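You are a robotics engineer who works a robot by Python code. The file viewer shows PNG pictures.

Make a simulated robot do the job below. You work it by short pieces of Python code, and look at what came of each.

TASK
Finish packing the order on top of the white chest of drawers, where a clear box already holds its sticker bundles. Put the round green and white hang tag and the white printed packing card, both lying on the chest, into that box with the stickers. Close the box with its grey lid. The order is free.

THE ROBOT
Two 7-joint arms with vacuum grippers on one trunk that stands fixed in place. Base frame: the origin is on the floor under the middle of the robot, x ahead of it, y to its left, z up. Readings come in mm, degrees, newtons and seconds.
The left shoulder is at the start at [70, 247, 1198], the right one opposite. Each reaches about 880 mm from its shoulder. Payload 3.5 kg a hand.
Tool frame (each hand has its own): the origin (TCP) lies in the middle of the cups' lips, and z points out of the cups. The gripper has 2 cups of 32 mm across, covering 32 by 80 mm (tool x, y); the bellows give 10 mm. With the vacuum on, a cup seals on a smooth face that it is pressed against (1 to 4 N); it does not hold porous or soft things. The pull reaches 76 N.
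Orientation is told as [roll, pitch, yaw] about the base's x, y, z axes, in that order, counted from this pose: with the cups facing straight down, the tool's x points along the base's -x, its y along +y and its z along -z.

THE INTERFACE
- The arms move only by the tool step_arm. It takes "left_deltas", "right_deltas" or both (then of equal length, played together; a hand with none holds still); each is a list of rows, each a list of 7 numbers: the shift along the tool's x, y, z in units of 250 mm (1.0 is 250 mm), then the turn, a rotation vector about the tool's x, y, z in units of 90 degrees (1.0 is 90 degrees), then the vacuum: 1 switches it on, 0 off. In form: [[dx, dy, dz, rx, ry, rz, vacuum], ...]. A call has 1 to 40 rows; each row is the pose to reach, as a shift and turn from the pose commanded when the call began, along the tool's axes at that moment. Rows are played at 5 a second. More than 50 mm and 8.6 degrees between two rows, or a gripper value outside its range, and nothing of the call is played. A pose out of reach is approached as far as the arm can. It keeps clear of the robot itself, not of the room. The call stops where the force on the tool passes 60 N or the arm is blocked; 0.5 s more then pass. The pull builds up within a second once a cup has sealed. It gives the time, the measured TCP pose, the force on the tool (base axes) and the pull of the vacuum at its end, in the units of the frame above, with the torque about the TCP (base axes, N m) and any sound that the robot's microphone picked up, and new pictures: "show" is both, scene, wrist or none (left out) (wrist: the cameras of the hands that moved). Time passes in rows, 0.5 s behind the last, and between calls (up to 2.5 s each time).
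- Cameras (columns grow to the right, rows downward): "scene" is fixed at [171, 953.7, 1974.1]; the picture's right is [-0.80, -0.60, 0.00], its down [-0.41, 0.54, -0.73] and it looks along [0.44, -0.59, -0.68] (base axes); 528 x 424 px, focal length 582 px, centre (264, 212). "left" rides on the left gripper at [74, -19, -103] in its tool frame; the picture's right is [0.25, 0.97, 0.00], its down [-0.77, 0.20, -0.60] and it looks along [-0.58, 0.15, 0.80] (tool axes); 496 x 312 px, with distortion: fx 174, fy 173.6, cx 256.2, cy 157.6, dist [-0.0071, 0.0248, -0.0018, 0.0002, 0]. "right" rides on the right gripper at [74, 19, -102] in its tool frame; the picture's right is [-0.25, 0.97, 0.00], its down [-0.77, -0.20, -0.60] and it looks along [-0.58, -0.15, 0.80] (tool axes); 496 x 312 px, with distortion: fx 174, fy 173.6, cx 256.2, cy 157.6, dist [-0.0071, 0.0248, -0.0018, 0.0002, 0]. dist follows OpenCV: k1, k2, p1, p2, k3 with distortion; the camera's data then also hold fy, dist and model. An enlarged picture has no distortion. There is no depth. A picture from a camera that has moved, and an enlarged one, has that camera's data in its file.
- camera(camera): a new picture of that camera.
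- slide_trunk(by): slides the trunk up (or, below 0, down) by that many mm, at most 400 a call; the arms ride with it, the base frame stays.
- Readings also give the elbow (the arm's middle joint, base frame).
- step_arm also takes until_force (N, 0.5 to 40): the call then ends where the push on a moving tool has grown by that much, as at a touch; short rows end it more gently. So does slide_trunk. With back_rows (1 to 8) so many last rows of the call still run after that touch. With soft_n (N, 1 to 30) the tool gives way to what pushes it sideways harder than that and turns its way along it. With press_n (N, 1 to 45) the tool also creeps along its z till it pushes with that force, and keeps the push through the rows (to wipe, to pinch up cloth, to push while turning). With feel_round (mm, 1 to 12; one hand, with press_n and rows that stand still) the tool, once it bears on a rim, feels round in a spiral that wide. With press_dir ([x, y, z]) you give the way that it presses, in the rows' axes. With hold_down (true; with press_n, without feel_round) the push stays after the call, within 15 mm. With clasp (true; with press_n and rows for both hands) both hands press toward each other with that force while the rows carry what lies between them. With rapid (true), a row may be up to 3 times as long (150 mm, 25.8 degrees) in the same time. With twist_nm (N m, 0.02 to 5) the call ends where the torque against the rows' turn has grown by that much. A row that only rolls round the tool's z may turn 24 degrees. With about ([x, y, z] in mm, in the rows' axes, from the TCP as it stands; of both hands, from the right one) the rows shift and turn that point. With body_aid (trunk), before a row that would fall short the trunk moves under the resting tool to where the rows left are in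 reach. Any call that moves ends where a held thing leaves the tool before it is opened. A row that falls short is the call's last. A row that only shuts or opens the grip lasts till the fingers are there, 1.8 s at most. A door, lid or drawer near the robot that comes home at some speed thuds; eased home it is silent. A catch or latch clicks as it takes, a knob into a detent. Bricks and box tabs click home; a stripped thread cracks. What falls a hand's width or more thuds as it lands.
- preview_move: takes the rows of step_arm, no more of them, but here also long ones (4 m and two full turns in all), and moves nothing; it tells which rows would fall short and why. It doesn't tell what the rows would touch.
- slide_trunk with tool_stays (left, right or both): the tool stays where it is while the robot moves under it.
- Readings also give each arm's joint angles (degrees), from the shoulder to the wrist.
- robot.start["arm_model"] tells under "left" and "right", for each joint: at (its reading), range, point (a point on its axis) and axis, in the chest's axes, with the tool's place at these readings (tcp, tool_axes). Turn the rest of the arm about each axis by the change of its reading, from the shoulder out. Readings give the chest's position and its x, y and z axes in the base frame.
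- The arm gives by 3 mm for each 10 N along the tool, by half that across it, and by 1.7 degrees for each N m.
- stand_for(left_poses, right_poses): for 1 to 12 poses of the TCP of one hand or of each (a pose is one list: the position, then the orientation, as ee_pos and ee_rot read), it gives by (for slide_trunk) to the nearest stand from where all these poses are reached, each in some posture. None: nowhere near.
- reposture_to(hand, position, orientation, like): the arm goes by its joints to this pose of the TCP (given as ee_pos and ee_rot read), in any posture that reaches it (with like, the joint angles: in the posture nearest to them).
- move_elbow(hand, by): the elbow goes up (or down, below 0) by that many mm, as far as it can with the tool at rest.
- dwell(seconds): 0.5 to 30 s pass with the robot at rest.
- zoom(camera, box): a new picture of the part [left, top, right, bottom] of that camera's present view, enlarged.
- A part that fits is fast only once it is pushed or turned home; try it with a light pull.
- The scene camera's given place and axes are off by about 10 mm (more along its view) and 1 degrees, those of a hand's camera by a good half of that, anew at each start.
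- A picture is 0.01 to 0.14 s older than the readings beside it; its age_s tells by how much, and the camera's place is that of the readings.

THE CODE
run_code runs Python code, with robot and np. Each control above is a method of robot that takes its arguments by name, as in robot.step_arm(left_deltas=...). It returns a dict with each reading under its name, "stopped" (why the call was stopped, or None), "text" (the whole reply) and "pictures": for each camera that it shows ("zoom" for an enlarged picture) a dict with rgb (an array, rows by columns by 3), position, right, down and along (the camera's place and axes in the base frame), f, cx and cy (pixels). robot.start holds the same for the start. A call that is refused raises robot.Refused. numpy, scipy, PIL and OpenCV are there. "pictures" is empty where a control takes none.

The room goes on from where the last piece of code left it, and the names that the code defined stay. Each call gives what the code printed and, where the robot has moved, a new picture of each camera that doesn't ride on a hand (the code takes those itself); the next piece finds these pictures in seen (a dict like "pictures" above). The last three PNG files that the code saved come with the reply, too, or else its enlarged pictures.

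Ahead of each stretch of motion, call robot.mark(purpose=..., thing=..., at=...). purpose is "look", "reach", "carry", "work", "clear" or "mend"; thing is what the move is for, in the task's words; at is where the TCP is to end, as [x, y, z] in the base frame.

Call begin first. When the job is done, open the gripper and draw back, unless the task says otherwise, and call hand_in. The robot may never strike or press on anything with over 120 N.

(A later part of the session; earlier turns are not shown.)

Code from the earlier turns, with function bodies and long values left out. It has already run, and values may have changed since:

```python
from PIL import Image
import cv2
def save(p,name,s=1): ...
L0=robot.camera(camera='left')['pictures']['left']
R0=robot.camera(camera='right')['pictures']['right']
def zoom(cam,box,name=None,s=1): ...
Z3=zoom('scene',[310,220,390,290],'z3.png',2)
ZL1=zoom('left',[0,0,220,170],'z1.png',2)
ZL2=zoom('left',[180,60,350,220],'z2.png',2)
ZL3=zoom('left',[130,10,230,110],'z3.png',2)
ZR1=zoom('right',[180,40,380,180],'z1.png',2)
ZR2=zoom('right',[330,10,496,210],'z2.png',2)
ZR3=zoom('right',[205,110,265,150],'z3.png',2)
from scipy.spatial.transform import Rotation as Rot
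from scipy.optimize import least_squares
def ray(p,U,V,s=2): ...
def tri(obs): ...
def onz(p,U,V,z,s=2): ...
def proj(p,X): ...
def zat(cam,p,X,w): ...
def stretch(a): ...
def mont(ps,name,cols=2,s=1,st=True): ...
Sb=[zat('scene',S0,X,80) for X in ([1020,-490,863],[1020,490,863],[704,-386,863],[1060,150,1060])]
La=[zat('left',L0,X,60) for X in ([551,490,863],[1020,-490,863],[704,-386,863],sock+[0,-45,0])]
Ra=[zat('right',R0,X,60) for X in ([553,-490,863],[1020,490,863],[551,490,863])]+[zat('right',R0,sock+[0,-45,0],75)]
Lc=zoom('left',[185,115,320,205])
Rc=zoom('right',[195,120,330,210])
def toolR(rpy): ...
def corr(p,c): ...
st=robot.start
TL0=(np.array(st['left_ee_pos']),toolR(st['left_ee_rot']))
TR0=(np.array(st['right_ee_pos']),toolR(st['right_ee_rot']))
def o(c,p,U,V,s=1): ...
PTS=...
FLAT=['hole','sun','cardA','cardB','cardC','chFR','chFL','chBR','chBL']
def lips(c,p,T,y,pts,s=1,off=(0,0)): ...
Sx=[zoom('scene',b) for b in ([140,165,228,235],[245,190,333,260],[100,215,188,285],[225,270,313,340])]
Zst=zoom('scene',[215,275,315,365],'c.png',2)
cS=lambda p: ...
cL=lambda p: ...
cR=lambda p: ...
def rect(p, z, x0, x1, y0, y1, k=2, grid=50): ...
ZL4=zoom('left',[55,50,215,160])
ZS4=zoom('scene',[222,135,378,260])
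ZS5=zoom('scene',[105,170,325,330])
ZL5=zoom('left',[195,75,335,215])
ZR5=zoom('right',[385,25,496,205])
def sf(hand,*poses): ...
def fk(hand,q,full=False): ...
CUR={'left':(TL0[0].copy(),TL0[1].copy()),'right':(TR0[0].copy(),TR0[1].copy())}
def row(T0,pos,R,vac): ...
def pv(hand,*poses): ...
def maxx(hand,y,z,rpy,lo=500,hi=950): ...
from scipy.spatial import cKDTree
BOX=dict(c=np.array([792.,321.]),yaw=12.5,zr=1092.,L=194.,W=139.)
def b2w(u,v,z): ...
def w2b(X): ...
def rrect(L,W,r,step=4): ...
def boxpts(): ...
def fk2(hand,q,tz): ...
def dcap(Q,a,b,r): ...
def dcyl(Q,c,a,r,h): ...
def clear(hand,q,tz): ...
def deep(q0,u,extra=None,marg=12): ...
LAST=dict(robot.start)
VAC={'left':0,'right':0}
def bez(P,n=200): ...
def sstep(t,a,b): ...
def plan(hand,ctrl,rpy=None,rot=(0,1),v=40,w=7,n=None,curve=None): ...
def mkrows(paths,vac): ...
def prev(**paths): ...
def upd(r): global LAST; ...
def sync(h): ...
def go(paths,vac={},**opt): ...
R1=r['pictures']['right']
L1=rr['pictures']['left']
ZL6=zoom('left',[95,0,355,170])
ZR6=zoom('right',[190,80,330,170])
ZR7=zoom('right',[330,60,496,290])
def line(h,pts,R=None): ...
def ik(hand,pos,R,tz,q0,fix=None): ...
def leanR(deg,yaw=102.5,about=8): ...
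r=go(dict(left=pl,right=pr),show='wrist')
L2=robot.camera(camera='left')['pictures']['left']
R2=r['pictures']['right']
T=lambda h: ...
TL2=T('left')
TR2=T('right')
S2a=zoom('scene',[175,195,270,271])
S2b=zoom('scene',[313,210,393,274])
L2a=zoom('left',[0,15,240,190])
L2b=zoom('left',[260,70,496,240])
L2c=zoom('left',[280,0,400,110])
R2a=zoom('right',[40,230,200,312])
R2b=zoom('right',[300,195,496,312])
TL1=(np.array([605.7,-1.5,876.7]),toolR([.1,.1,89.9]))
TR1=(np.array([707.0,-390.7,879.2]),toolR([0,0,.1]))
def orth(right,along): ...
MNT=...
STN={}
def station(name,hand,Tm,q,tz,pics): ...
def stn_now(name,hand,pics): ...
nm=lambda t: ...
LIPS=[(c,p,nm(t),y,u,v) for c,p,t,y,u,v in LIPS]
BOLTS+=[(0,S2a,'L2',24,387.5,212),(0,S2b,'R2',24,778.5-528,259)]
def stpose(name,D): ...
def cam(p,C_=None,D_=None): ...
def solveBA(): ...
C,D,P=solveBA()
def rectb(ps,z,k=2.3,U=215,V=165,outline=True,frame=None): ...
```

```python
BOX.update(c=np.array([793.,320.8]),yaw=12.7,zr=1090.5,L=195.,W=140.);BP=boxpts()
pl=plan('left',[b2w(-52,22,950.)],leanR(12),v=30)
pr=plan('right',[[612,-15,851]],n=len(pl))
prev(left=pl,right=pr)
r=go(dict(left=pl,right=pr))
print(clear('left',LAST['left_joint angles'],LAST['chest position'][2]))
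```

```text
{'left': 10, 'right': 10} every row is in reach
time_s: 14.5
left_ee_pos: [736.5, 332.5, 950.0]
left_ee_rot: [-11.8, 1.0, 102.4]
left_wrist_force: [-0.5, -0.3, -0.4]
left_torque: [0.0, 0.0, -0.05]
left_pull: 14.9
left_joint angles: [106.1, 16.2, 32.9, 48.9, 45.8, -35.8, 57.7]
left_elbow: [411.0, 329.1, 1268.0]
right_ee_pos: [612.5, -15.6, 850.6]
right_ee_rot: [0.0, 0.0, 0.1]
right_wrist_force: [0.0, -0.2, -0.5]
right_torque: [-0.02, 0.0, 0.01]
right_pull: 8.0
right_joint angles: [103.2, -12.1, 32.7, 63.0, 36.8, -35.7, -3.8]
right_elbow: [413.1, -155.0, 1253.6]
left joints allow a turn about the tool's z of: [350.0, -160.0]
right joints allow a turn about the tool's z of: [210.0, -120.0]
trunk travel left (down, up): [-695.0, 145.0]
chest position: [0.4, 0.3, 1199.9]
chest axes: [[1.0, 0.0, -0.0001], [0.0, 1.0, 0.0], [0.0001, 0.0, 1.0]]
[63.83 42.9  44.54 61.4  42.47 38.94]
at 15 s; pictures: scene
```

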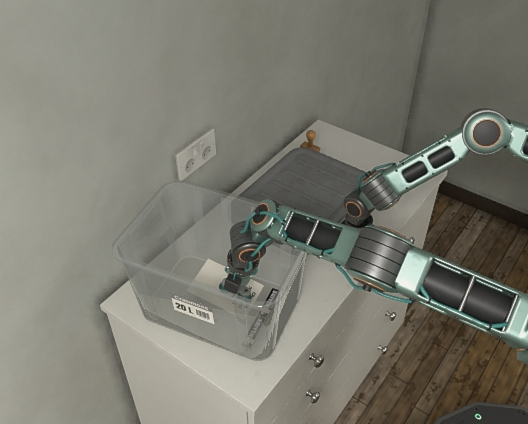

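```python
def predict(hand,path,q=None,tz=None):
    q=np.array(LAST[hand+'_joint angles'],float) if q is None else q;tz=tz or LAST['chest position'][2];out=[]
    for p,R in path:
        q,e=ik(hand,p,R,tz,q);out.append((q,e))
    return out
for u,le in ((-52,12),(-52,8),(-52,6),(-58,5),(-58,3),(-45,9),(-65,2)):
    for z in (910.,900.,890.):
        q,e=predict('left',plan('left',[b2w(u,24,z)],leanR(le),n=4))[-1]
        print(u,le,z,q.round(),round(e,1),clear('left',q,1200).round())
```

```text
-52 12 910.0 [102.  16.  33.  47.  43. -33.  59.] 0.0 [29. 10. 34. 56. 40. 36.]
-52 12 900.0 [101.  16.  33.  47.  43. -33.  59.] 0.0 [20.  3. 34. 56. 41. 36.]
-52 12 890.0 [ 99.  16.  33.  46.  42. -33.  59.] 0.0 [12. -3. 33. 55. 39. 34.]
-52 8 910.0 [ 99.  13.  29.  39.  44. -43.  57.] 0.0 [28. 14. 40. 59. 39. 36.]
-52 8 900.0 [ 98.  12.  29.  39.  43. -42.  58.] 0.0 [19.  7. 40. 58. 40. 36.]
-52 8 890.0 [ 97.  12.  29.  38.  43. -42.  58.] 0.0 [10.  1. 39. 57. 38. 35.]
-52 6 910.0 [ 98.  11.  26.  35.  43. -48.  58.] 0.0 [25. 15. 41. 59. 39. 36.]
-52 6 900.0 [ 97.  10.  26.  34.  43. -48.  58.] 0.0 [16.  8. 41. 59. 39. 36.]
-52 6 890.0 [ 95.  10.  26.  33.  42. -48.  58.] 0.0 [ 7.  1. 40. 58. 37. 35.]
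-58 5 910.0 [ 99.  11.  26.  36.  44. -48.  57.] 0.0 [27. 15. 41. 60. 39. 37.]
-58 5 900.0 [ 97.  11.  26.  36.  44. -48.  58.] 0.0 [18.  8. 41. 59. 39. 36.]
-58 5 890.0 [ 96.  11.  26.  35.  43. -48.  58.] 0.0 [ 9.  1. 40. 58. 37. 35.]
-58 3 910.0 [ 97.   9.  22.  32.  43. -54.  58.] 0.0 [22. 14. 42. 60. 39. 37.]
-58 3 900.0 [ 96.   9.  22.  31.  42. -54.  59.] 0.0 [13.  7. 42. 59. 39. 37.]
-58 3 890.0 [ 94.   9.  22.  30.  41. -54.  59.] 0.0 [ 4.  1. 41. 58. 37. 36.]
-45 9 910.0 [ 99.  12.  29.  37.  43. -43.  58.] 0.0 [27. 14. 40. 59. 39. 36.]
-45 9 900.0 [ 97.  12.  29.  36.  42. -43.  58.] 0.0 [18.  7. 40. 58. 40. 36.]
-45 9 890.0 [ 96.  12.  29.  35.  42. -43.  58.] 0.0 [ 9.  0. 39. 57. 38. 35.]
-65 2 910.0 [ 98.   9.  23.  34.  44. -54.  58.] 0.0 [24. 14. 42. 60. 38. 37.]
-65 2 900.0 [ 97.   9.  23.  34.  43. -53.  58.] 0.0 [15.  7. 42. 59. 38. 37.]
-65 2 890.0 [ 95.   9.  23.  33.  42. -53.  59.] 0.0 [ 6.  1. 41. 58. 37. 36.]
at 15 s; pictures: none, as the robot has not moved
```

```python
low=b2w(-45,24,903.)
robot.mark(purpose='carry',thing='packing card into the box',at=[float(v) for v in low])
pl=plan('left',[low],leanR(8),n=5)
pr=[CUR['right']]*5
r=go(dict(left=pl,right=pr),vac=dict(right=0))
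print(clear('left',LAST['left_joint angles'],LAST['chest position'][2]))
Zq=zoom('scene',[180,190,380,350],'a.png',2)
```

```text
time_s: 15.9
left_ee_pos: [745.1, 333.7, 903.2]
left_ee_rot: [-8.1, 0.7, 102.7]
left_wrist_force: [0.0, -0.7, -0.1]
left_torque: [0.02, -0.01, -0.03]
left_pull: 15.2
left_joint angles: [96.7, 10.8, 27.4, 33.8, 42.7, -45.8, 57.5]
left_elbow: [424.7, 297.1, 1212.9]
right_ee_pos: [612.7, -15.5, 850.5]
right_ee_rot: [0.0, 0.0, 0.1]
right_wrist_force: [0.2, 0.8, 0.6]
right_torque: [-0.01, -0.04, 0.02]
right_pull: 0.0
right_joint angles: [103.2, -12.1, 32.7, 62.9, 36.8, -35.7, -3.8]
right_elbow: [413.1, -155.0, 1253.6]
left joints allow a turn about the tool's z of: [320.0, -130.0]
right joints allow a turn about the tool's z of: [210.0, -120.0]
trunk travel left (down, up): [-695.0, 145.0]
chest position: [0.5, 0.3, 1200.0]
chest axes: [[1.0, 0.0, -0.0002], [0.0, 1.0, 0.0], [0.0002, 0.0, 1.0]]
[19.03  9.88 40.18 59.21 39.63 36.51]
at 16 s; pictures: scene, a.png
```

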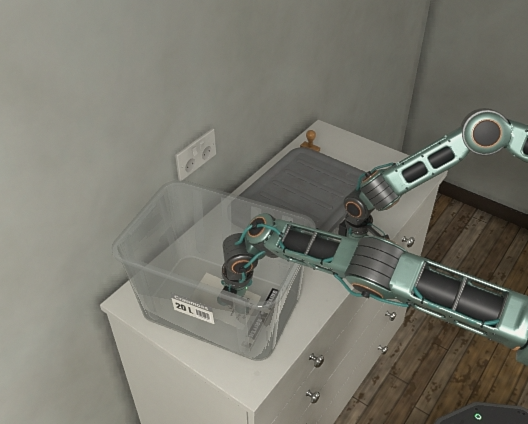

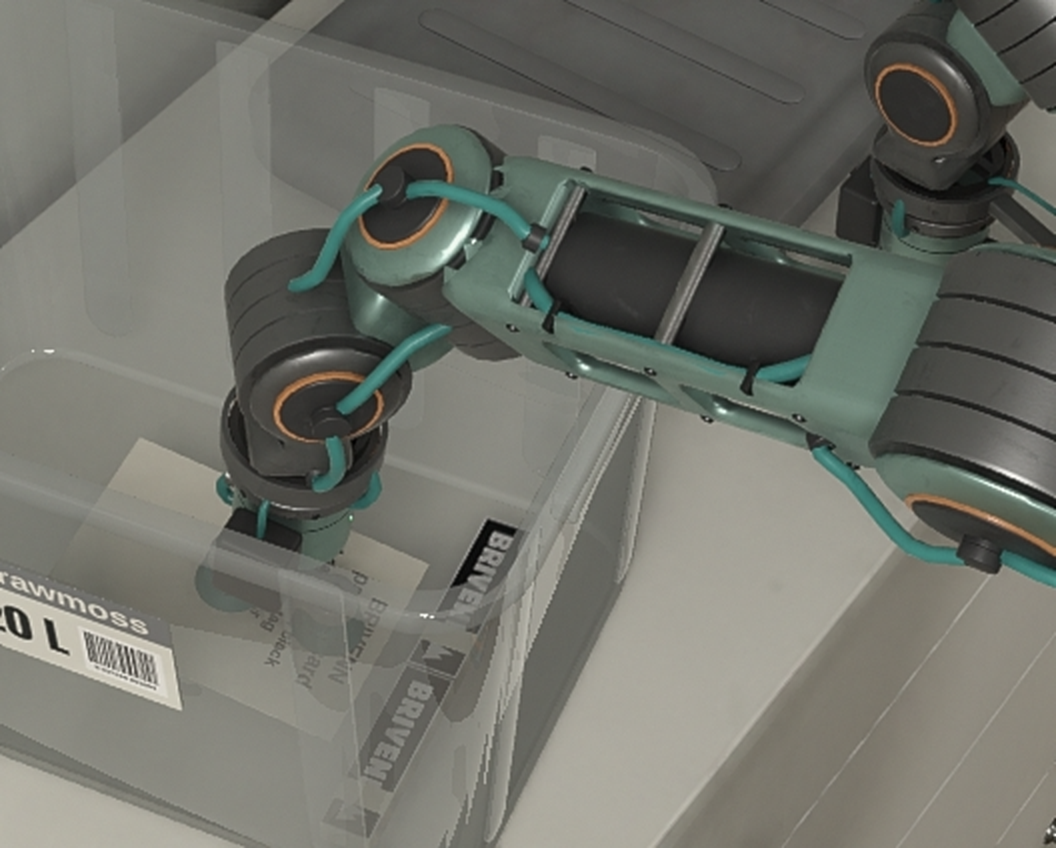

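```python
def tooldist(p,R):
    g=np.array([p+R@[a,b,0] for a in (-44,0,44) for b in (-44,0,44)]);return cKDTree(BP).query(g)[0].min()
p0=CUR['left'][0]
plm=plan('left',[p0+[-3,0,170],p0+[-20,0,390],[640,120,1280],[605,-20,1270],[612,-15,1080],[612.4,-15.3,872]],[0,0,65],rot=(.25,.8),v=42)
pl=[CUR['left']]*3+plm
pr=plan('right',[[612,-15,930],[660,-130,950],[730,-185,915]],v=28)
prev(left=pl,right=pr)
for (p,R),(q,e) in zip(plm,predict('left',plm)): print(p.round(),q.round(),round(e,1),clear('left',q,1200).min().round(),tooldist(p,R).round())
```

```text
{'left': 27, 'right': 12} every row is in reach
[744. 334. 910.] [ 98.  11.  27.  35.  43. -46.  57.] 0.0 15.0 47.0
[743. 334. 931.] [100.  11.  27.  36.  45. -46.  57.] 0.0 30.0 47.0
[742. 333. 966.] [104.  12.  27.  39.  47. -48.  56.] 0.0 41.0 51.0
[ 739.  331. 1008.] [109.  11.  26.  41.  49. -50.  55.] 0.0 45.0 55.0
[ 735.  325. 1049.] [113.  10.  25.  42.  52. -53.  54.] 0.0 55.0 63.0
[ 729.  315. 1089.] [117.   9.  24.  42.  54. -56.  54.] 0.0 81.0 74.0
[ 722.  300. 1127.] [121.   7.  22.  43.  56. -60.  53.] 0.0 104.0 71.0
[ 712.  279. 1162.] [124.   4.  21.  44.  56. -64.  52.] 0.0 122.0 82.0
[ 700.  252. 1192.] [128.   2.  20.  45.  57. -68.  51.] 0.0 140.0 100.0
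[ 687.  219. 1214.] [131.  -1.  20.  47.  57. -71.  50.] 0.0 155.0 119.0
[ 673.  182. 1227.] [133.  -4.  22.  49.  58. -73.  50.] 0.0 162.0 132.0
[ 658.  143. 1230.] [135.  -7.  24.  50.  58. -73.  50.] 0.0 165.0 136.0
[ 645.  104. 1222.] [135.  -8.  28.  53.  59. -72.  50.] 0.0 163.0 132.0
[ 634.   69. 1204.] [135. -10.  33.  55.  59. -69.  51.] 0.0 159.0 121.0
[ 625.   39. 1175.] [133. -11.  37.  57.  58. -65.  52.] 0.0 149.0 112.0
[ 619.   18. 1140.] [130. -11.  40.  60.  57. -60.  53.] 0.0 133.0 107.0
[ 615.    3. 1101.] [127. -11.  42.  61.  55. -56.  53.] 0.0 119.0 110.0
[ 613.   -6. 1060.] [123. -12.  43.  63.  53. -52.  54.] 0.0 111.0 121.0
[ 612.  -11. 1019.] [119. -12.  43.  63.  52. -48.  55.] 0.0 111.0 141.0
[612. -14. 977.] [114. -12.  43.  63.  50. -44.  56.] 0.0 115.0 148.0
[612. -15. 935.] [110. -13.  42.  62.  48. -40.  57.] 0.0 117.0 151.0
[612. -15. 900.] [106. -14.  40.  60.  47. -38.  57.] 0.0 114.0 154.0
[612. -15. 879.] [103. -14.  39.  58.  46. -37.  57.] 0.0 115.0 156.0
[612. -15. 872.] [102. -14.  39.  58.  46. -37.  57.] 0.0 116.0 156.0
at 16 s; pictures: scene
```

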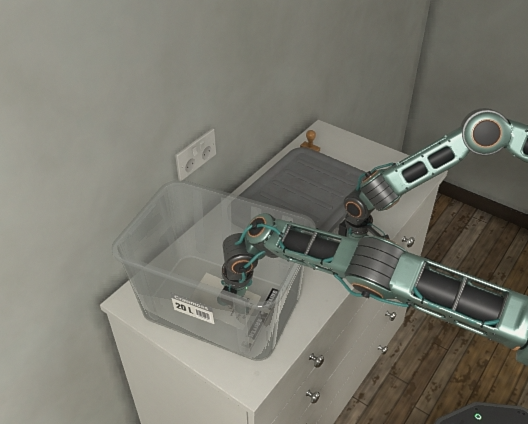

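```python
robot.mark(purpose='clear',thing='packing card',at=[float(v) for v in p0])
r=robot.step_arm(left_deltas=[[0,0,0,0,0,0,0]]*2);VAC['left']=0;print(r['left_pull'],r['stopped'],[l for l in r['text'].split('\n') if 'sound' in l or 'heard' in l])
assert r['left_pull']<1
plm=plan('left',[p0+[-3,0,170],p0+[-20,0,330],[640,120,1200],[605,-20,1200],[612,-15,1060],[612.4,-15.3,870]],[0,0,65],rot=(.28,.8),v=42)
pr=plan('right',[[612,-15,930],[660,-130,950],[730,-200,912]],v=28)
print(min(clear('left',q,1200).min() for q,e in predict('left',plm)),min(tooldist(*p) for p in plm))
robot.mark(purpose='reach',thing='hang tag (left hand), grey lid (right hand)',at=[612,-15,851])
r=go(dict(left=plm,right=pr))
L3=robot.camera(camera='left')['pictures']['left'];R3=robot.camera(camera='right')['pictures']['right']
L3a=zoom('left',[180,80,330,180]);R3a=zoom('right',[100,60,440,280])
stn_now('L3','left',[L3,L3a]);stn_now('R3','right',[R3,R3a])
Image.fromarray(rect(cam(L3a),851,550,680,-80,50,4)).save('a.png');save(R3,'b.png',2);zoom('scene',[100,165,330,370],'c.png',2)
```

```text
0.1 None []
14.718732782670845 47.11379821339023
time_s: 21.7
left_ee_pos: [610.5, -15.5, 870.9]
left_ee_rot: [0.0, 0.2, 65.1]
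left_wrist_force: [-0.2, 1.0, 0.5]
left_torque: [0.0, -0.01, 0.0]
left_pull: 0.0
left_joint angles: [101.6, -13.8, 40.6, 57.2, 47.7, -35.9, 55.0]
left_elbow: [409.7, 142.7, 1243.6]
right_ee_pos: [730.2, -200.1, 912.4]
right_ee_rot: [0.0, 0.0, 0.1]
right_wrist_force: [-0.2, -0.2, 0.6]
right_torque: [-0.02, 0.02, -0.01]
right_pull: 0.0
right_joint angles: [99.1, -3.0, 14.0, 36.3, 27.8, -60.2, -19.4]
right_elbow: [427.9, -219.2, 1230.0]
left joints allow a turn about the tool's z of: [120.0, -150.0]
right joints allow a turn about the tool's z of: [210.0, -220.0]
trunk travel left (down, up): [-695.0, 145.0]
chest position: [0.3, -0.7, 1199.2]
chest axes: [[1.0, 0.0, -0.0002], [0.0, 1.0, 0.0001], [0.0002, -0.0001, 1.0]]
at 22 s; pictures: scene, a.png, b.png, c.png
```

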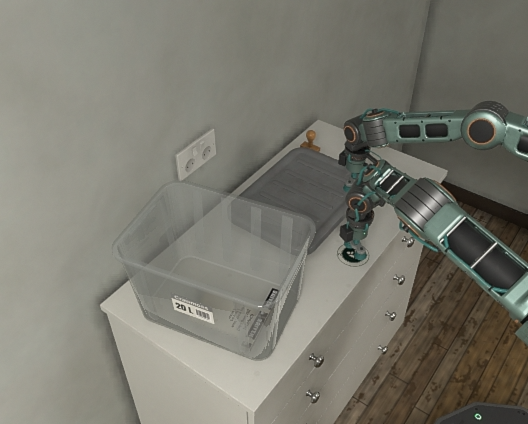

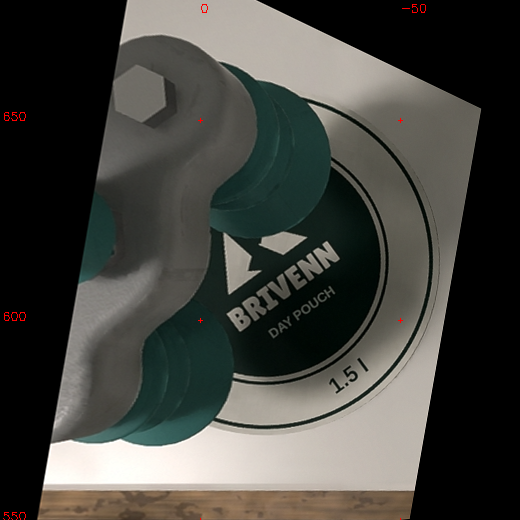

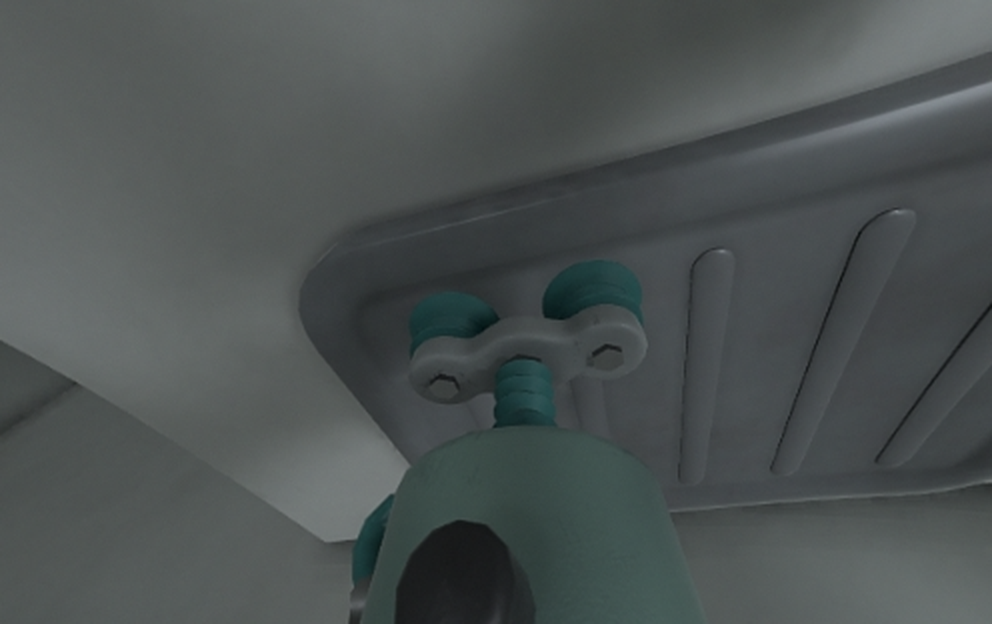

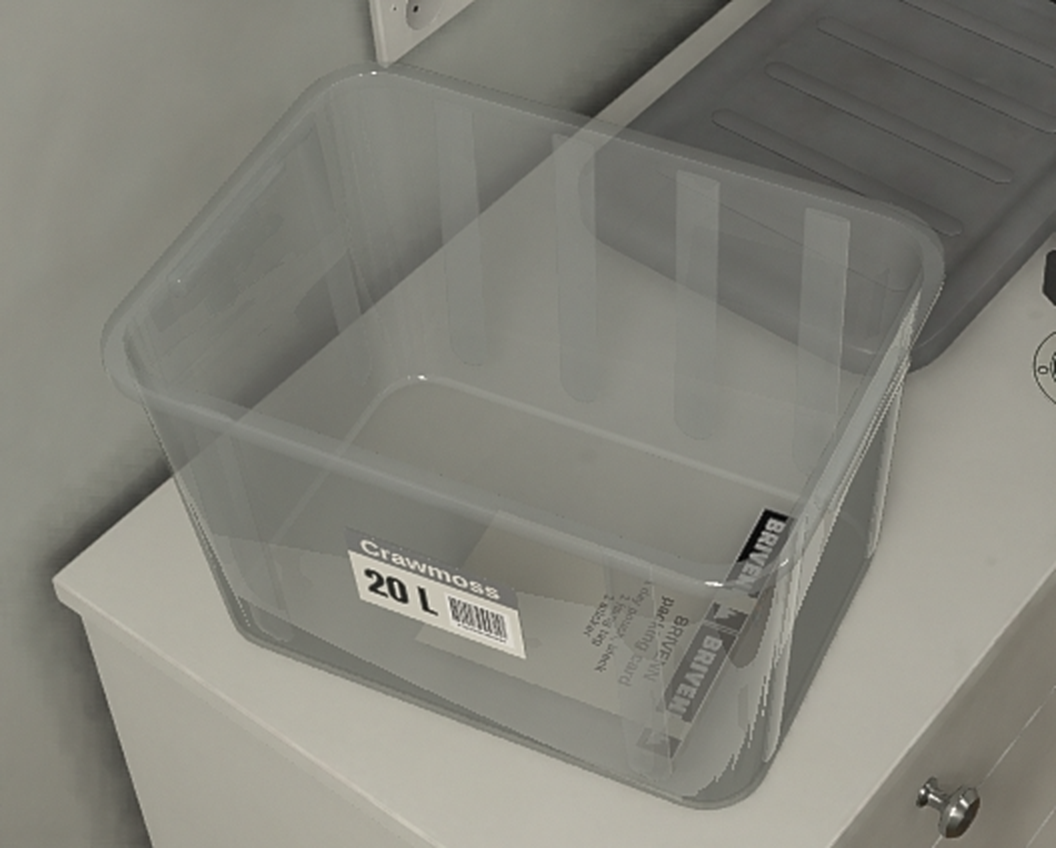

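```python
pl=line('left',[[615.3,-15.8,z] for z in (865,860,856,853,851,849.5,848)],toolR([0,0,65]))
r=go(dict(left=pl),vac=dict(left=[0,0,1]),until_force=3)
```

```text
time_s: 23.9
left_ee_pos: [615.2, -15.4, 849.9]
left_ee_rot: [-0.1, 0.1, 65.1]
left_wrist_force: [0.2, 0.3, -0.5]
left_torque: [0.05, -0.03, -0.02]
left_pull: 8.4
left_joint angles: [98.6, -15.0, 38.8, 53.6, 46.6, -36.1, 54.5]
left_elbow: [409.3, 135.9, 1228.5]
right_ee_pos: [730.1, -200.1, 912.3]
right_ee_rot: [0.0, 0.0, 0.1]
right_wrist_force: [0.6, 0.5, 0.0]
right_torque: [-0.01, 0.0, -0.01]
right_pull: 0.2
right_joint angles: [99.1, -3.0, 14.0, 36.3, 27.8, -60.2, -19.4]
right_elbow: [425.8, -218.6, 1229.8]
left joints allow a turn about the tool's z of: [260.0, -160.0]
trunk travel left (down, up): [-696.0, 144.0]
chest position: [0.2, -0.7, 1199.1]
chest axes: [[1.0, 0.0, -0.0001], [0.0, 1.0, 0.0001], [0.0001, -0.0001, 1.0]]
stopped in row 7 (left hand): the force on the tool changed by as much as was asked; the commanded pose now lies on the row's line, as far along as the tool got
synced left
at 24 s; pictures: scene
```

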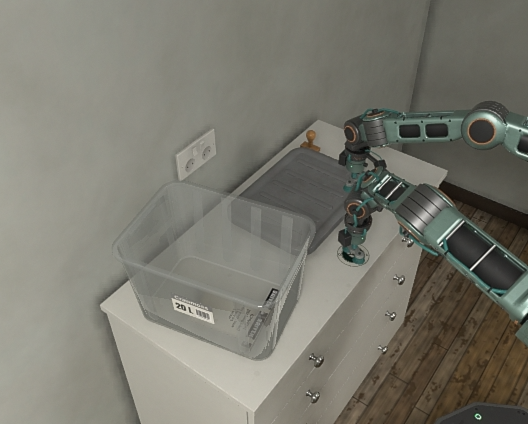

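```python
p0=CUR['left'][0];mid=b2w(-48,22,945.)
pl=plan('left',[p0+[0,0,210],[605,-20,1200],[640,120,1200],mid+[-15,0,290],mid+[-3,0,150],mid],leanR(9,65),rot=(.25,.7),v=38)
prev(left=pl)
pp=predict('left',pl);print(min(clear('left',q,1200).min() for q,e in pp),min(tooldist(*p) for p in pl),pp[-1])
robot.mark(purpose='carry',thing='hang tag into the box',at=[float(v) for v in b2w(-46,22,903.)])
r=go(dict(left=pl))
print(clear('left',LAST['left_joint angles'],LAST['chest position'][2]))
for u,le in ((-48,9),(-48,7),(-46,8)):
    for z in (905.,900.):
        q,e=predict('left',plan('left',[b2w(u,22,z)],leanR(le,65),n=4))[-1]
        print(u,le,z,q.round(),round(e,1),clear('left',q,1200).round())
L4=robot.camera(camera='left')['pictures']['left'];save(L4,'a.png',2)
```

```text
{'left': 24} every row is in reach
38.74041910680082 33.38825569169273 (array([105.38,  12.03,  22.34,  44.99,  36.65, -45.44,  27.55]), np.float64(2.242368880868123e-06))
time_s: 29.1
left_ee_pos: [741.3, 332.7, 944.0]
left_ee_rot: [-7.3, -4.9, 65.3]
left_wrist_force: [-0.2, 0.3, -0.5]
left_torque: [0.02, -0.04, 0.01]
left_pull: 7.8
left_joint angles: [105.4, 11.5, 20.9, 44.8, 35.1, -46.3, 28.9]
left_elbow: [417.7, 308.5, 1266.5]
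right_ee_pos: [730.2, -200.0, 912.4]
right_ee_rot: [0.0, 0.0, 0.1]
right_wrist_force: [0.0, 0.1, 0.9]
right_torque: [-0.02, -0.01, 0.0]
right_pull: 0.0
right_joint angles: [99.1, -3.0, 14.1, 36.3, 27.8, -60.2, -19.4]
right_elbow: [426.7, -219.0, 1225.7]
left joints allow a turn about the tool's z of: [290.0, -170.0]
trunk travel left (down, up): [-696.0, 144.0]
chest position: [0.3, -0.5, 1199.2]
chest axes: [[1.0, 0.0, -0.0002], [0.0, 1.0, -0.0001], [0.0002, 0.0001, 1.0]]
[54.38 37.93 52.03 64.31 42.75 49.77]
-48 9 905.0 [101.  12.  22.  43.  33. -44.  30.] 0.0 [21.  8. 44. 61. 41. 46.]
-48 9 900.0 [100.  12.  22.  43.  33. -44.  30.] 0.0 [17.  4. 44. 60. 40. 46.]
-48 7 905.0 [100.  10.  20.  39.  33. -48.  29.] 0.0 [20.  9. 44. 61. 41. 46.]
-48 7 900.0 [ 99.  10.  20.  39.  33. -48.  30.] 0.0 [16.  6. 44. 61. 40. 46.]
-46 8 905.0 [100.  11.  20.  40.  33. -47.  29.] 0.0 [20.  9. 44. 61. 41. 46.]
-46 8 900.0 [ 99.  11.  20.  40.  33. -47.  30.] 0.0 [16.  5. 44. 60. 40. 46.]
at 29 s; pictures: scene, a.png
```

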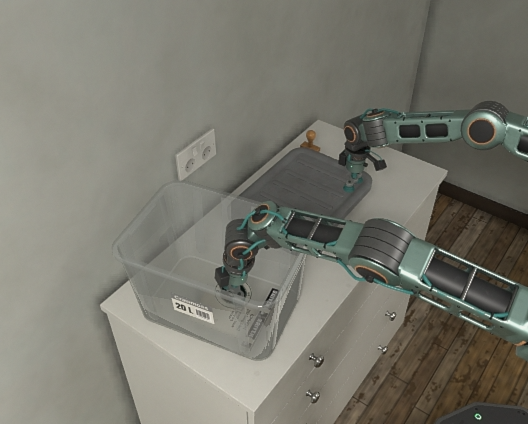

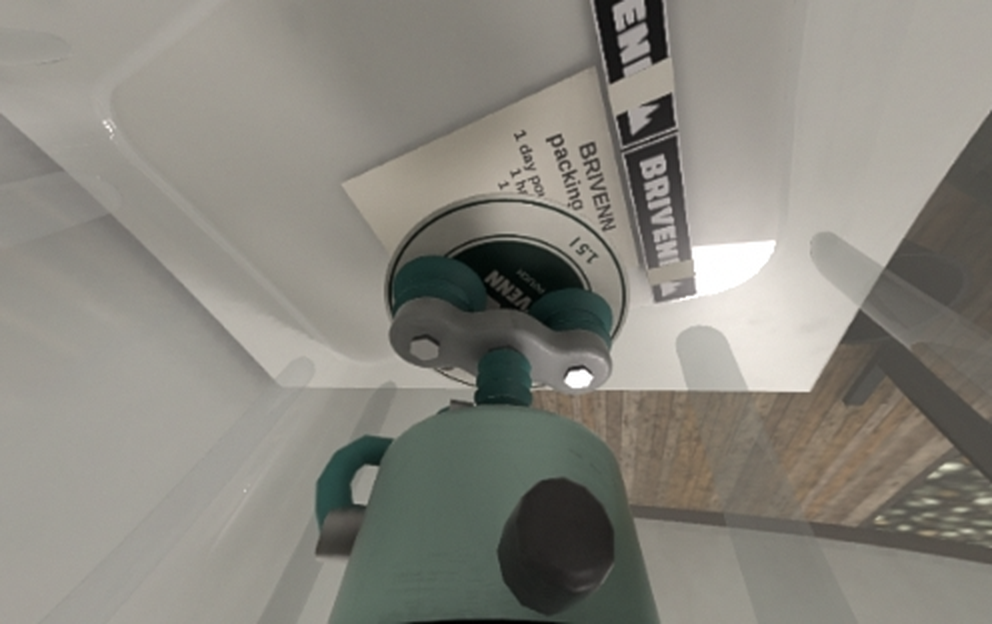

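```python
low=b2w(-48,22,905.)
r=go(dict(left=plan('left',[low],leanR(7,65),n=4)))
print(clear('left',LAST['left_joint angles'],LAST['chest position'][2]))
robot.mark(purpose='clear',thing='hang tag',at=[655,45,1160])
r=robot.step_arm(left_deltas=[[0,0,0,0,0,0,0]]*2);VAC['left']=0;LAST=r;print(r['left_pull'],r['stopped'],[k for k in r if k not in st])
assert r['left_pull']<1
p0=CUR['left'][0]
pl=plan('left',[p0+[-3,0,170],p0+[-15,0,310],[690,200,1190],[655,45,1160]],[0,0,0],rot=(.33,1),v=40)
pp=predict('left',pl);m=min(clear('left',q,1200).min() for q,e in pp);print(m,min(tooldist(*p) for p in pl));assert m>9
prev(left=pl)
r=go(dict(left=pl))
L5=robot.camera(camera='left')['pictures']['left'];save(L5,'a.png',2);zoom('scene',[100,165,330,370],'b.png',2)
```

```text
time_s: 30.2
left_ee_pos: [739.2, 331.3, 905.9]
left_ee_rot: [-6.0, -4.1, 65.2]
left_wrist_force: [0.2, -0.3, 0.2]
left_torque: [-0.01, -0.02, 0.01]
left_pull: 7.9
left_joint angles: [99.6, 10.3, 19.8, 39.4, 33.1, -48.1, 29.5]
left_elbow: [423.0, 300.7, 1231.6]
right_ee_pos: [730.2, -200.0, 912.4]
right_ee_rot: [0.0, 0.0, 0.1]
right_wrist_force: [-0.4, -0.1, 0.0]
right_torque: [0.0, 0.01, -0.02]
right_pull: 0.1
right_joint angles: [99.1, -3.0, 14.1, 36.3, 27.8, -60.2, -19.4]
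right_elbow: [426.7, -219.0, 1225.7]
left joints allow a turn about the tool's z of: [280.0, -160.0]
trunk travel left (down, up): [-696.0, 144.0]
chest position: [0.3, -0.6, 1199.2]
chest axes: [[1.0, 0.0, -0.0002], [0.0, 1.0, 0.0], [0.0002, 0.0, 1.0]]
[18.84  7.93 45.17 61.72 40.43 46.84]
0.1 None ['left_mean force', 'right_mean force', "left joints allow a turn about the tool's z of"]
13.623574206017906 32.029387473291045
{'left': 18} every row is in reach
time_s: 35.2
left_ee_pos: [657.3, 44.1, 1162.1]
left_ee_rot: [0.1, 0.2, 0.0]
left_wrist_force: [0.1, -0.4, 0.1]
left_torque: [-0.01, 0.01, -0.02]
left_pull: 0.1
left_joint angles: [131.3, -14.1, 19.1, 54.2, 21.5, -75.0, 2.1]
left_elbow: [350.0, 151.5, 1407.2]
right_ee_pos: [730.1, -200.0, 912.4]
right_ee_rot: [0.0, 0.0, 0.1]
right_wrist_force: [1.1, 0.2, 0.8]
right_torque: [0.01, -0.02, 0.0]
right_pull: 0.1
right_joint angles: [99.1, -3.0, 14.0, 36.3, 27.8, -60.2, -19.4]
right_elbow: [425.5, -219.7, 1228.7]
left joints allow a turn about the tool's z of: [260.0, -110.0]
trunk travel left (down, up): [-696.0, 144.0]
chest position: [0.2, -0.6, 1199.2]
chest axes: [[1.0, 0.0, -0.0001], [0.0, 1.0, 0.0], [0.0001, 0.0, 1.0]]
synced left
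at 35 s; pictures: scene, a.png, b.png
```

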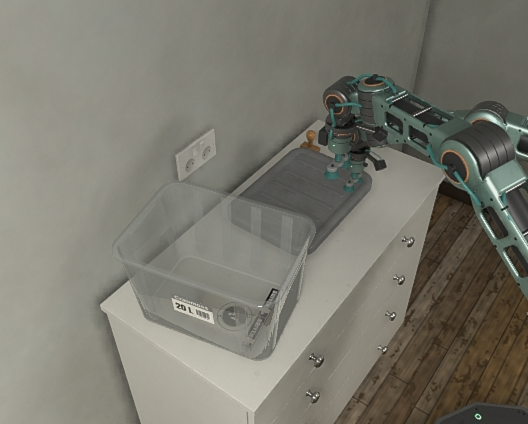

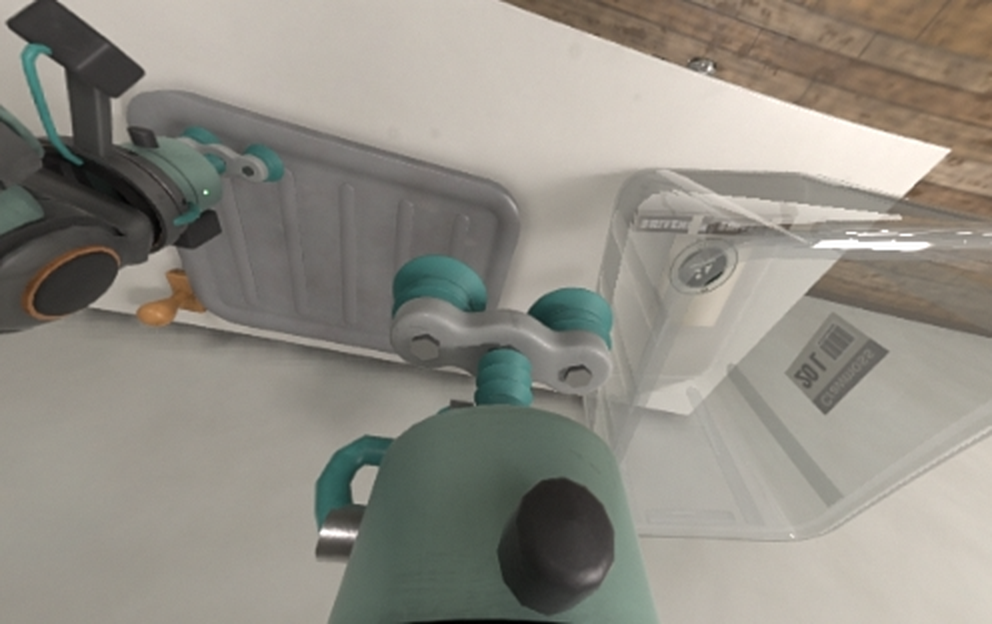

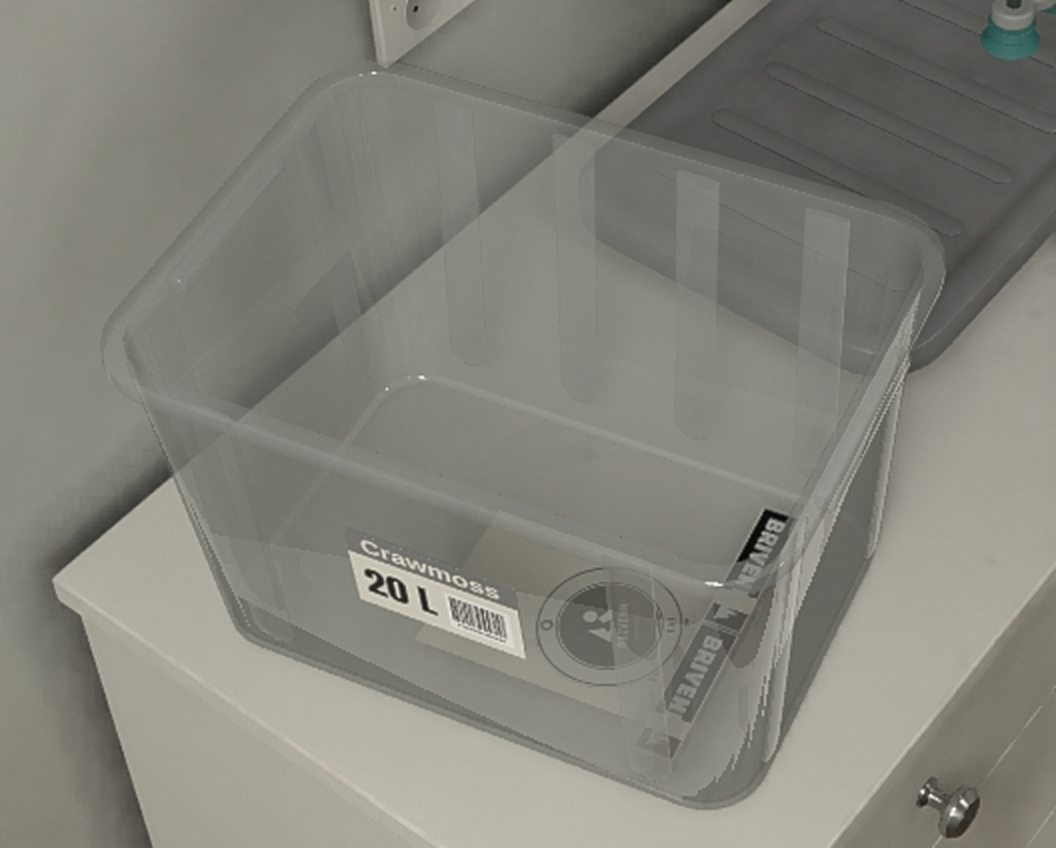

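```python
L5a=zoom('left',[60,40,270,180]);L5b=zoom('left',[270,80,496,280]);stn_now('L5','left',[L5,L5a,L5b])
for n,p in zip('abc',(ZS4,R3a,L5a)): Image.fromarray(rect(cam(p),871,680,1020,-340,100,2.3)).save(n+'.png')
```

```text
at 35 s; pictures: a.png, b.png, c.png
```

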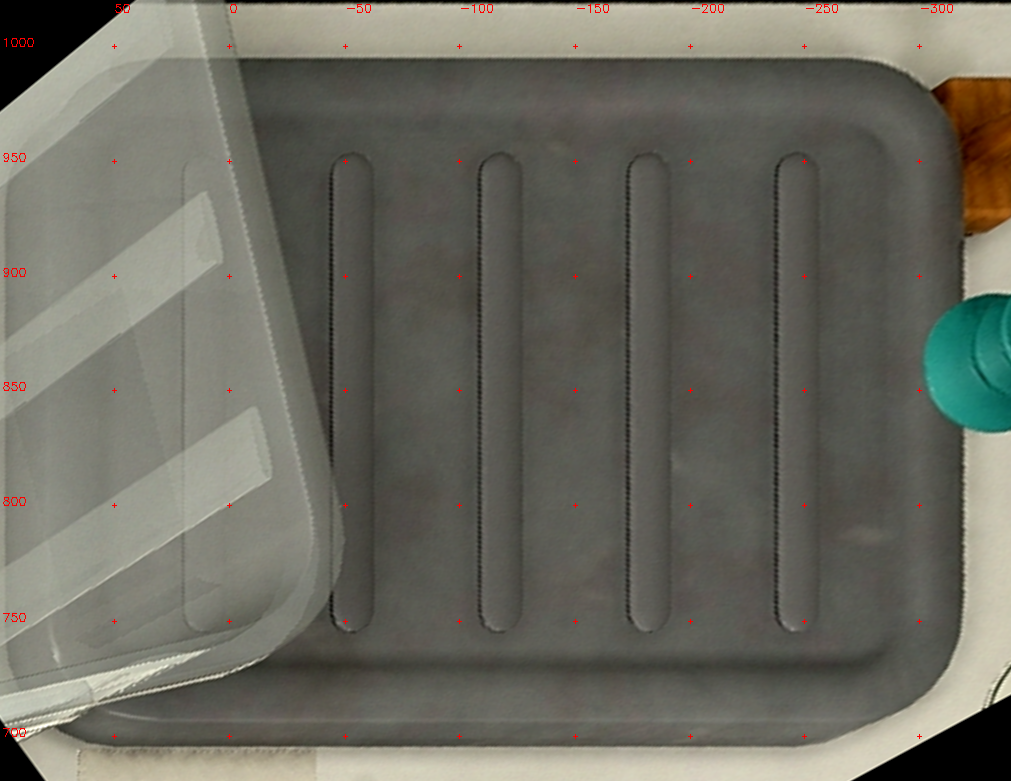

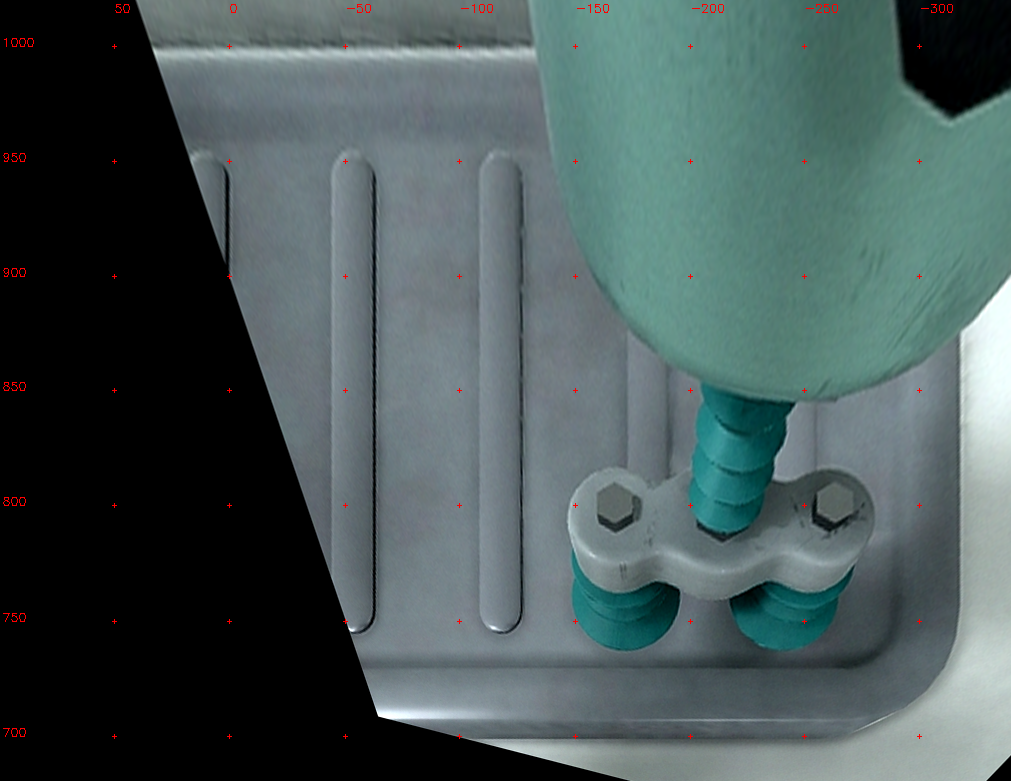

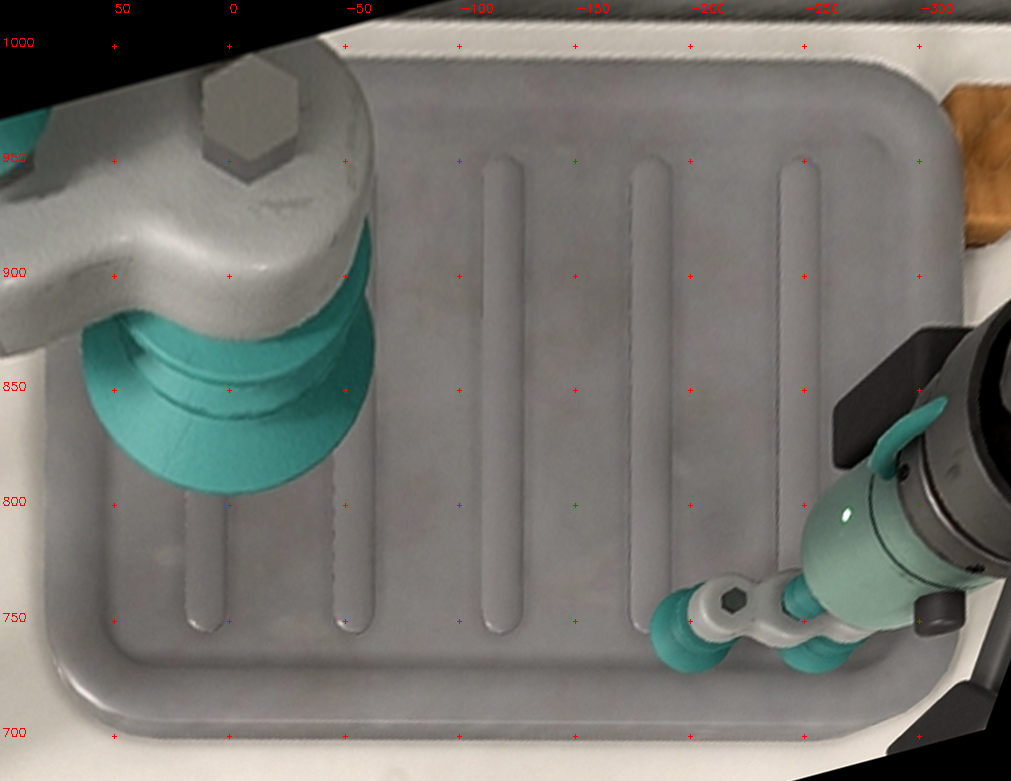

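```python
robot.mark(purpose='reach',thing='grey lid',at=[751,-182,871])
r=robot.slide_trunk(by=-105,tool_stays='right');upd(r);sync('left');sync('right')
pr=plan('right',[[750,-183,905],[751,-182.1,882]],[0,0,0],n=5)
prev(right=pr+line('right',[[751,-182.1,866]],toolR([0,0,0])))
```

```text
time_s: 37.2
left_ee_pos: [656.7, 44.8, 1055.9]
left_ee_rot: [0.1, 0.2, 0.0]
left_wrist_force: [-0.1, -1.1, -0.1]
left_torque: [0.02, -0.02, 0.03]
left_pull: 0.0
left_joint angles: [130.9, -14.1, 20.1, 53.6, 25.1, -75.0, -0.8]
left_elbow: [345.9, 148.0, 1299.1]
right_ee_pos: [730.7, -200.5, 912.5]
right_ee_rot: [0.0, 0.0, 0.1]
right_wrist_force: [1.1, 0.0, 0.1]
right_torque: [0.01, 0.01, 0.01]
right_pull: 0.1
right_joint angles: [109.9, -3.2, 13.2, 40.1, 30.5, -67.4, -21.0]
right_elbow: [413.0, -220.6, 1188.6]
trunk travel left (down, up): [-591.0, 249.0]
chest position: [-0.8, 0.5, 1094.6]
chest axes: [[1.0, 0.0, -0.0003], [0.0, 1.0, 0.0001], [0.0003, -0.0001, 1.0]]
{'right': 6} every row is in reach
at 37 s; pictures: scene
```

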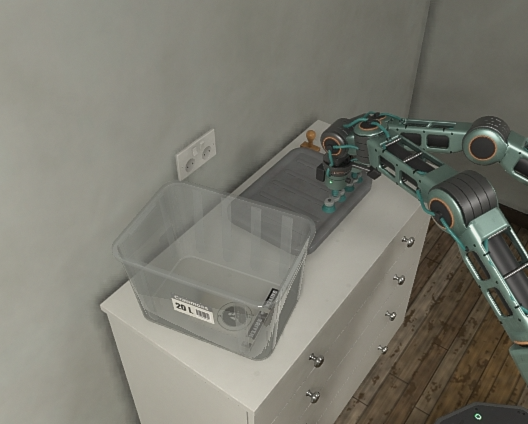

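```python
r=go(dict(right=pr))
r=go(dict(right=line('right',[[751,-182.1,z] for z in (877,874,872,870,868.5,867,865.5)],toolR([0,0,0]))),vac=dict(right=1),until_force=4)
R4=robot.camera(camera='right')['pictures']['right'];save(R4,'a.png',2)
L6=robot.camera(camera='left')['pictures']['left'];save(L6,'b.png',2)
```

```text
time_s: 38.5
left_ee_pos: [656.7, 44.8, 1055.9]
left_ee_rot: [0.1, 0.2, 0.0]
left_wrist_force: [0.5, 1.2, 0.3]
left_torque: [-0.01, 0.0, 0.05]
left_pull: 0.1
left_joint angles: [130.9, -14.1, 20.1, 53.6, 25.1, -74.9, -0.8]
left_elbow: [347.8, 147.7, 1298.3]
right_ee_pos: [750.8, -183.0, 881.4]
right_ee_rot: [0.0, 0.1, 0.1]
right_wrist_force: [0.7, -0.1, 1.3]
right_torque: [-0.06, 0.0, -0.02]
right_pull: 0.1
right_joint angles: [99.6, -6.8, 7.4, 23.7, 24.2, -74.7, -15.5]
right_elbow: [422.6, -201.9, 1124.7]
right joints allow a turn about the tool's z of: [190.0, -200.0]
trunk travel left (down, up): [-591.0, 249.0]
chest position: [-0.8, 0.5, 1094.7]
chest axes: [[1.0, 0.0, -0.0003], [0.0, 1.0, 0.0001], [0.0003, -0.0001, 1.0]]
time_s: 40.5
left_ee_pos: [656.3, 45.1, 1056.0]
left_ee_rot: [0.1, 0.2, 0.0]
left_wrist_force: [0.1, -0.1, 0.0]
left_torque: [-0.02, 0.03, 0.04]
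left_pull: 0.1
left_joint angles: [130.9, -14.1, 20.1, 53.6, 25.1, -74.9, -0.8]
left_elbow: [347.2, 148.5, 1297.1]
right_ee_pos: [750.4, -181.3, 871.0]
right_ee_rot: [0.0, -0.1, 0.1]
right_wrist_force: [0.4, 0.4, -0.9]
right_torque: [0.0, -0.09, -0.04]
right_pull: 75.6
right_joint angles: [98.2, -6.8, 7.2, 22.7, 23.3, -74.1, -14.7]
right_elbow: [426.0, -201.3, 1115.0]
right joints allow a turn about the tool's z of: [190.0, -200.0]
trunk travel left (down, up): [-592.0, 248.0]
chest position: [-1.1, 0.7, 1094.7]
chest axes: [[1.0, 0.0, 0.0001], [0.0, 1.0, -0.0001], [-0.0001, 0.0001, 1.0]]
stopped in row 7 (right hand): the force on the tool changed by as much as was asked; the commanded pose now lies on the row's line, as far along as the tool got
synced right
at 40 s; pictures: scene, a.png, b.png
```

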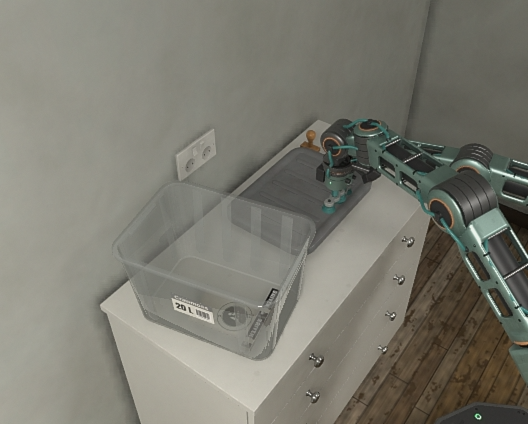

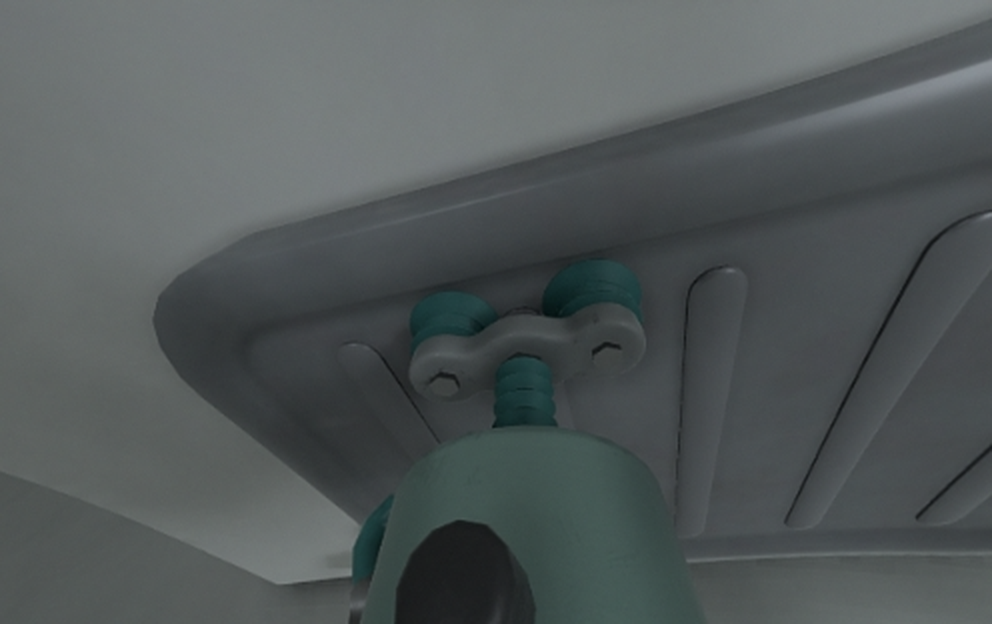

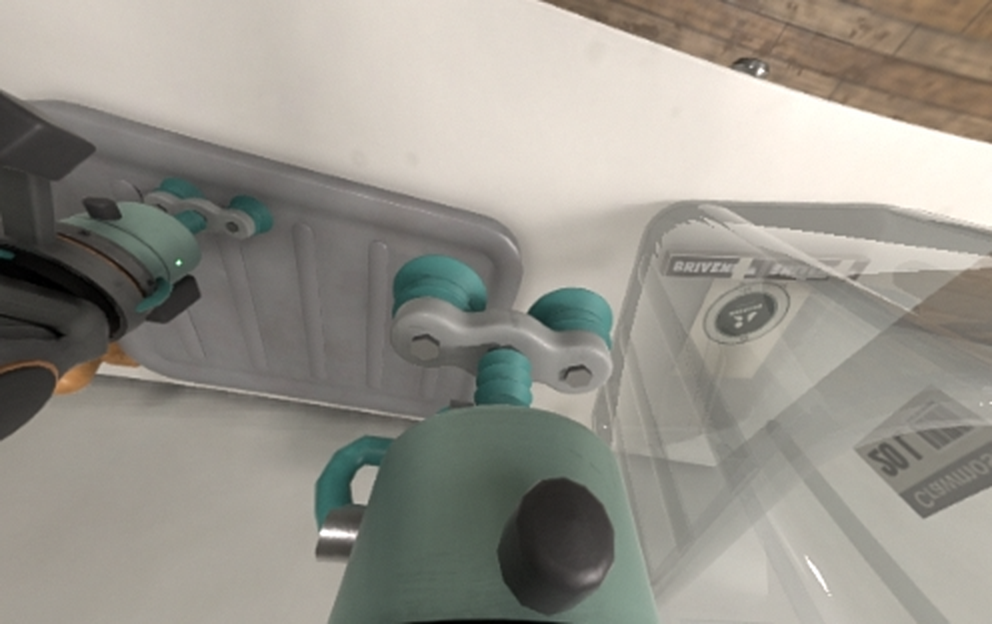

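```python
p0=CUR['right'][0];end=np.array([585,-157,871.])
pr=plan('right',[p0+[-8,6,14],end+[50,-5,12],end+[3,0,14],end],[0,0,0],v=20)
prev(right=pr)
q=predict('right',pr,tz=1095)[-1][0];print(q,fk2('right',q,1095)[2][3:6])
robot.mark(purpose='carry',thing='grey lid, to within the left hand\'s reach',at=[585,-157,871])
r=go(dict(right=pr))
L6=robot.camera(camera='left')['pictures']['left'];L6a=zoom('left',[30,0,330,190]);stn_now('L6','left',[L6,L6a])
S6=zoom('scene',[255,160,425,296])
Image.fromarray(rect(cam(L6a),871,510,860,-320,130,2.3)).save('a.png');Image.fromarray(rect(cam(S6),871,510,860,-320,130,2.3)).save('b.png')
```

```text
{'right': 12} every row is in reach
[126.04   6.12  28.44  90.75  32.58 -35.18  -7.04] [[ 375.15 -270.03 1282.98]
 [ 540.67 -151.56 1124.5 ]
 [ 585.02 -157.02 1061.  ]]
time_s: 43.2
left_ee_pos: [656.6, 44.9, 1055.8]
left_ee_rot: [0.1, 0.2, 0.0]
left_wrist_force: [-0.5, -0.2, 0.3]
left_torque: [0.02, 0.01, 0.0]
left_pull: 0.0
left_joint angles: [130.9, -14.1, 20.1, 53.6, 25.1, -75.0, -0.8]
left_elbow: [347.2, 148.5, 1297.1]
right_ee_pos: [583.2, -158.7, 870.6]
right_ee_rot: [-0.1, -0.2, -0.1]
right_wrist_force: [-0.1, 0.0, -1.7]
right_torque: [0.04, -0.1, -0.09]
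right_pull: 75.6
right_joint angles: [124.8, 8.2, 32.0, 90.7, 37.4, -33.7, -9.4]
right_elbow: [380.1, -282.6, 1277.1]
right joints allow a turn about the tool's z of: [200.0, -190.0]
trunk travel left (down, up): [-592.0, 248.0]
chest position: [-0.9, 0.5, 1094.1]
chest axes: [[1.0, 0.0, -0.0002], [0.0, 1.0, 0.0001], [0.0002, -0.0001, 1.0]]
at 43 s; pictures: scene, a.png, b.png
```

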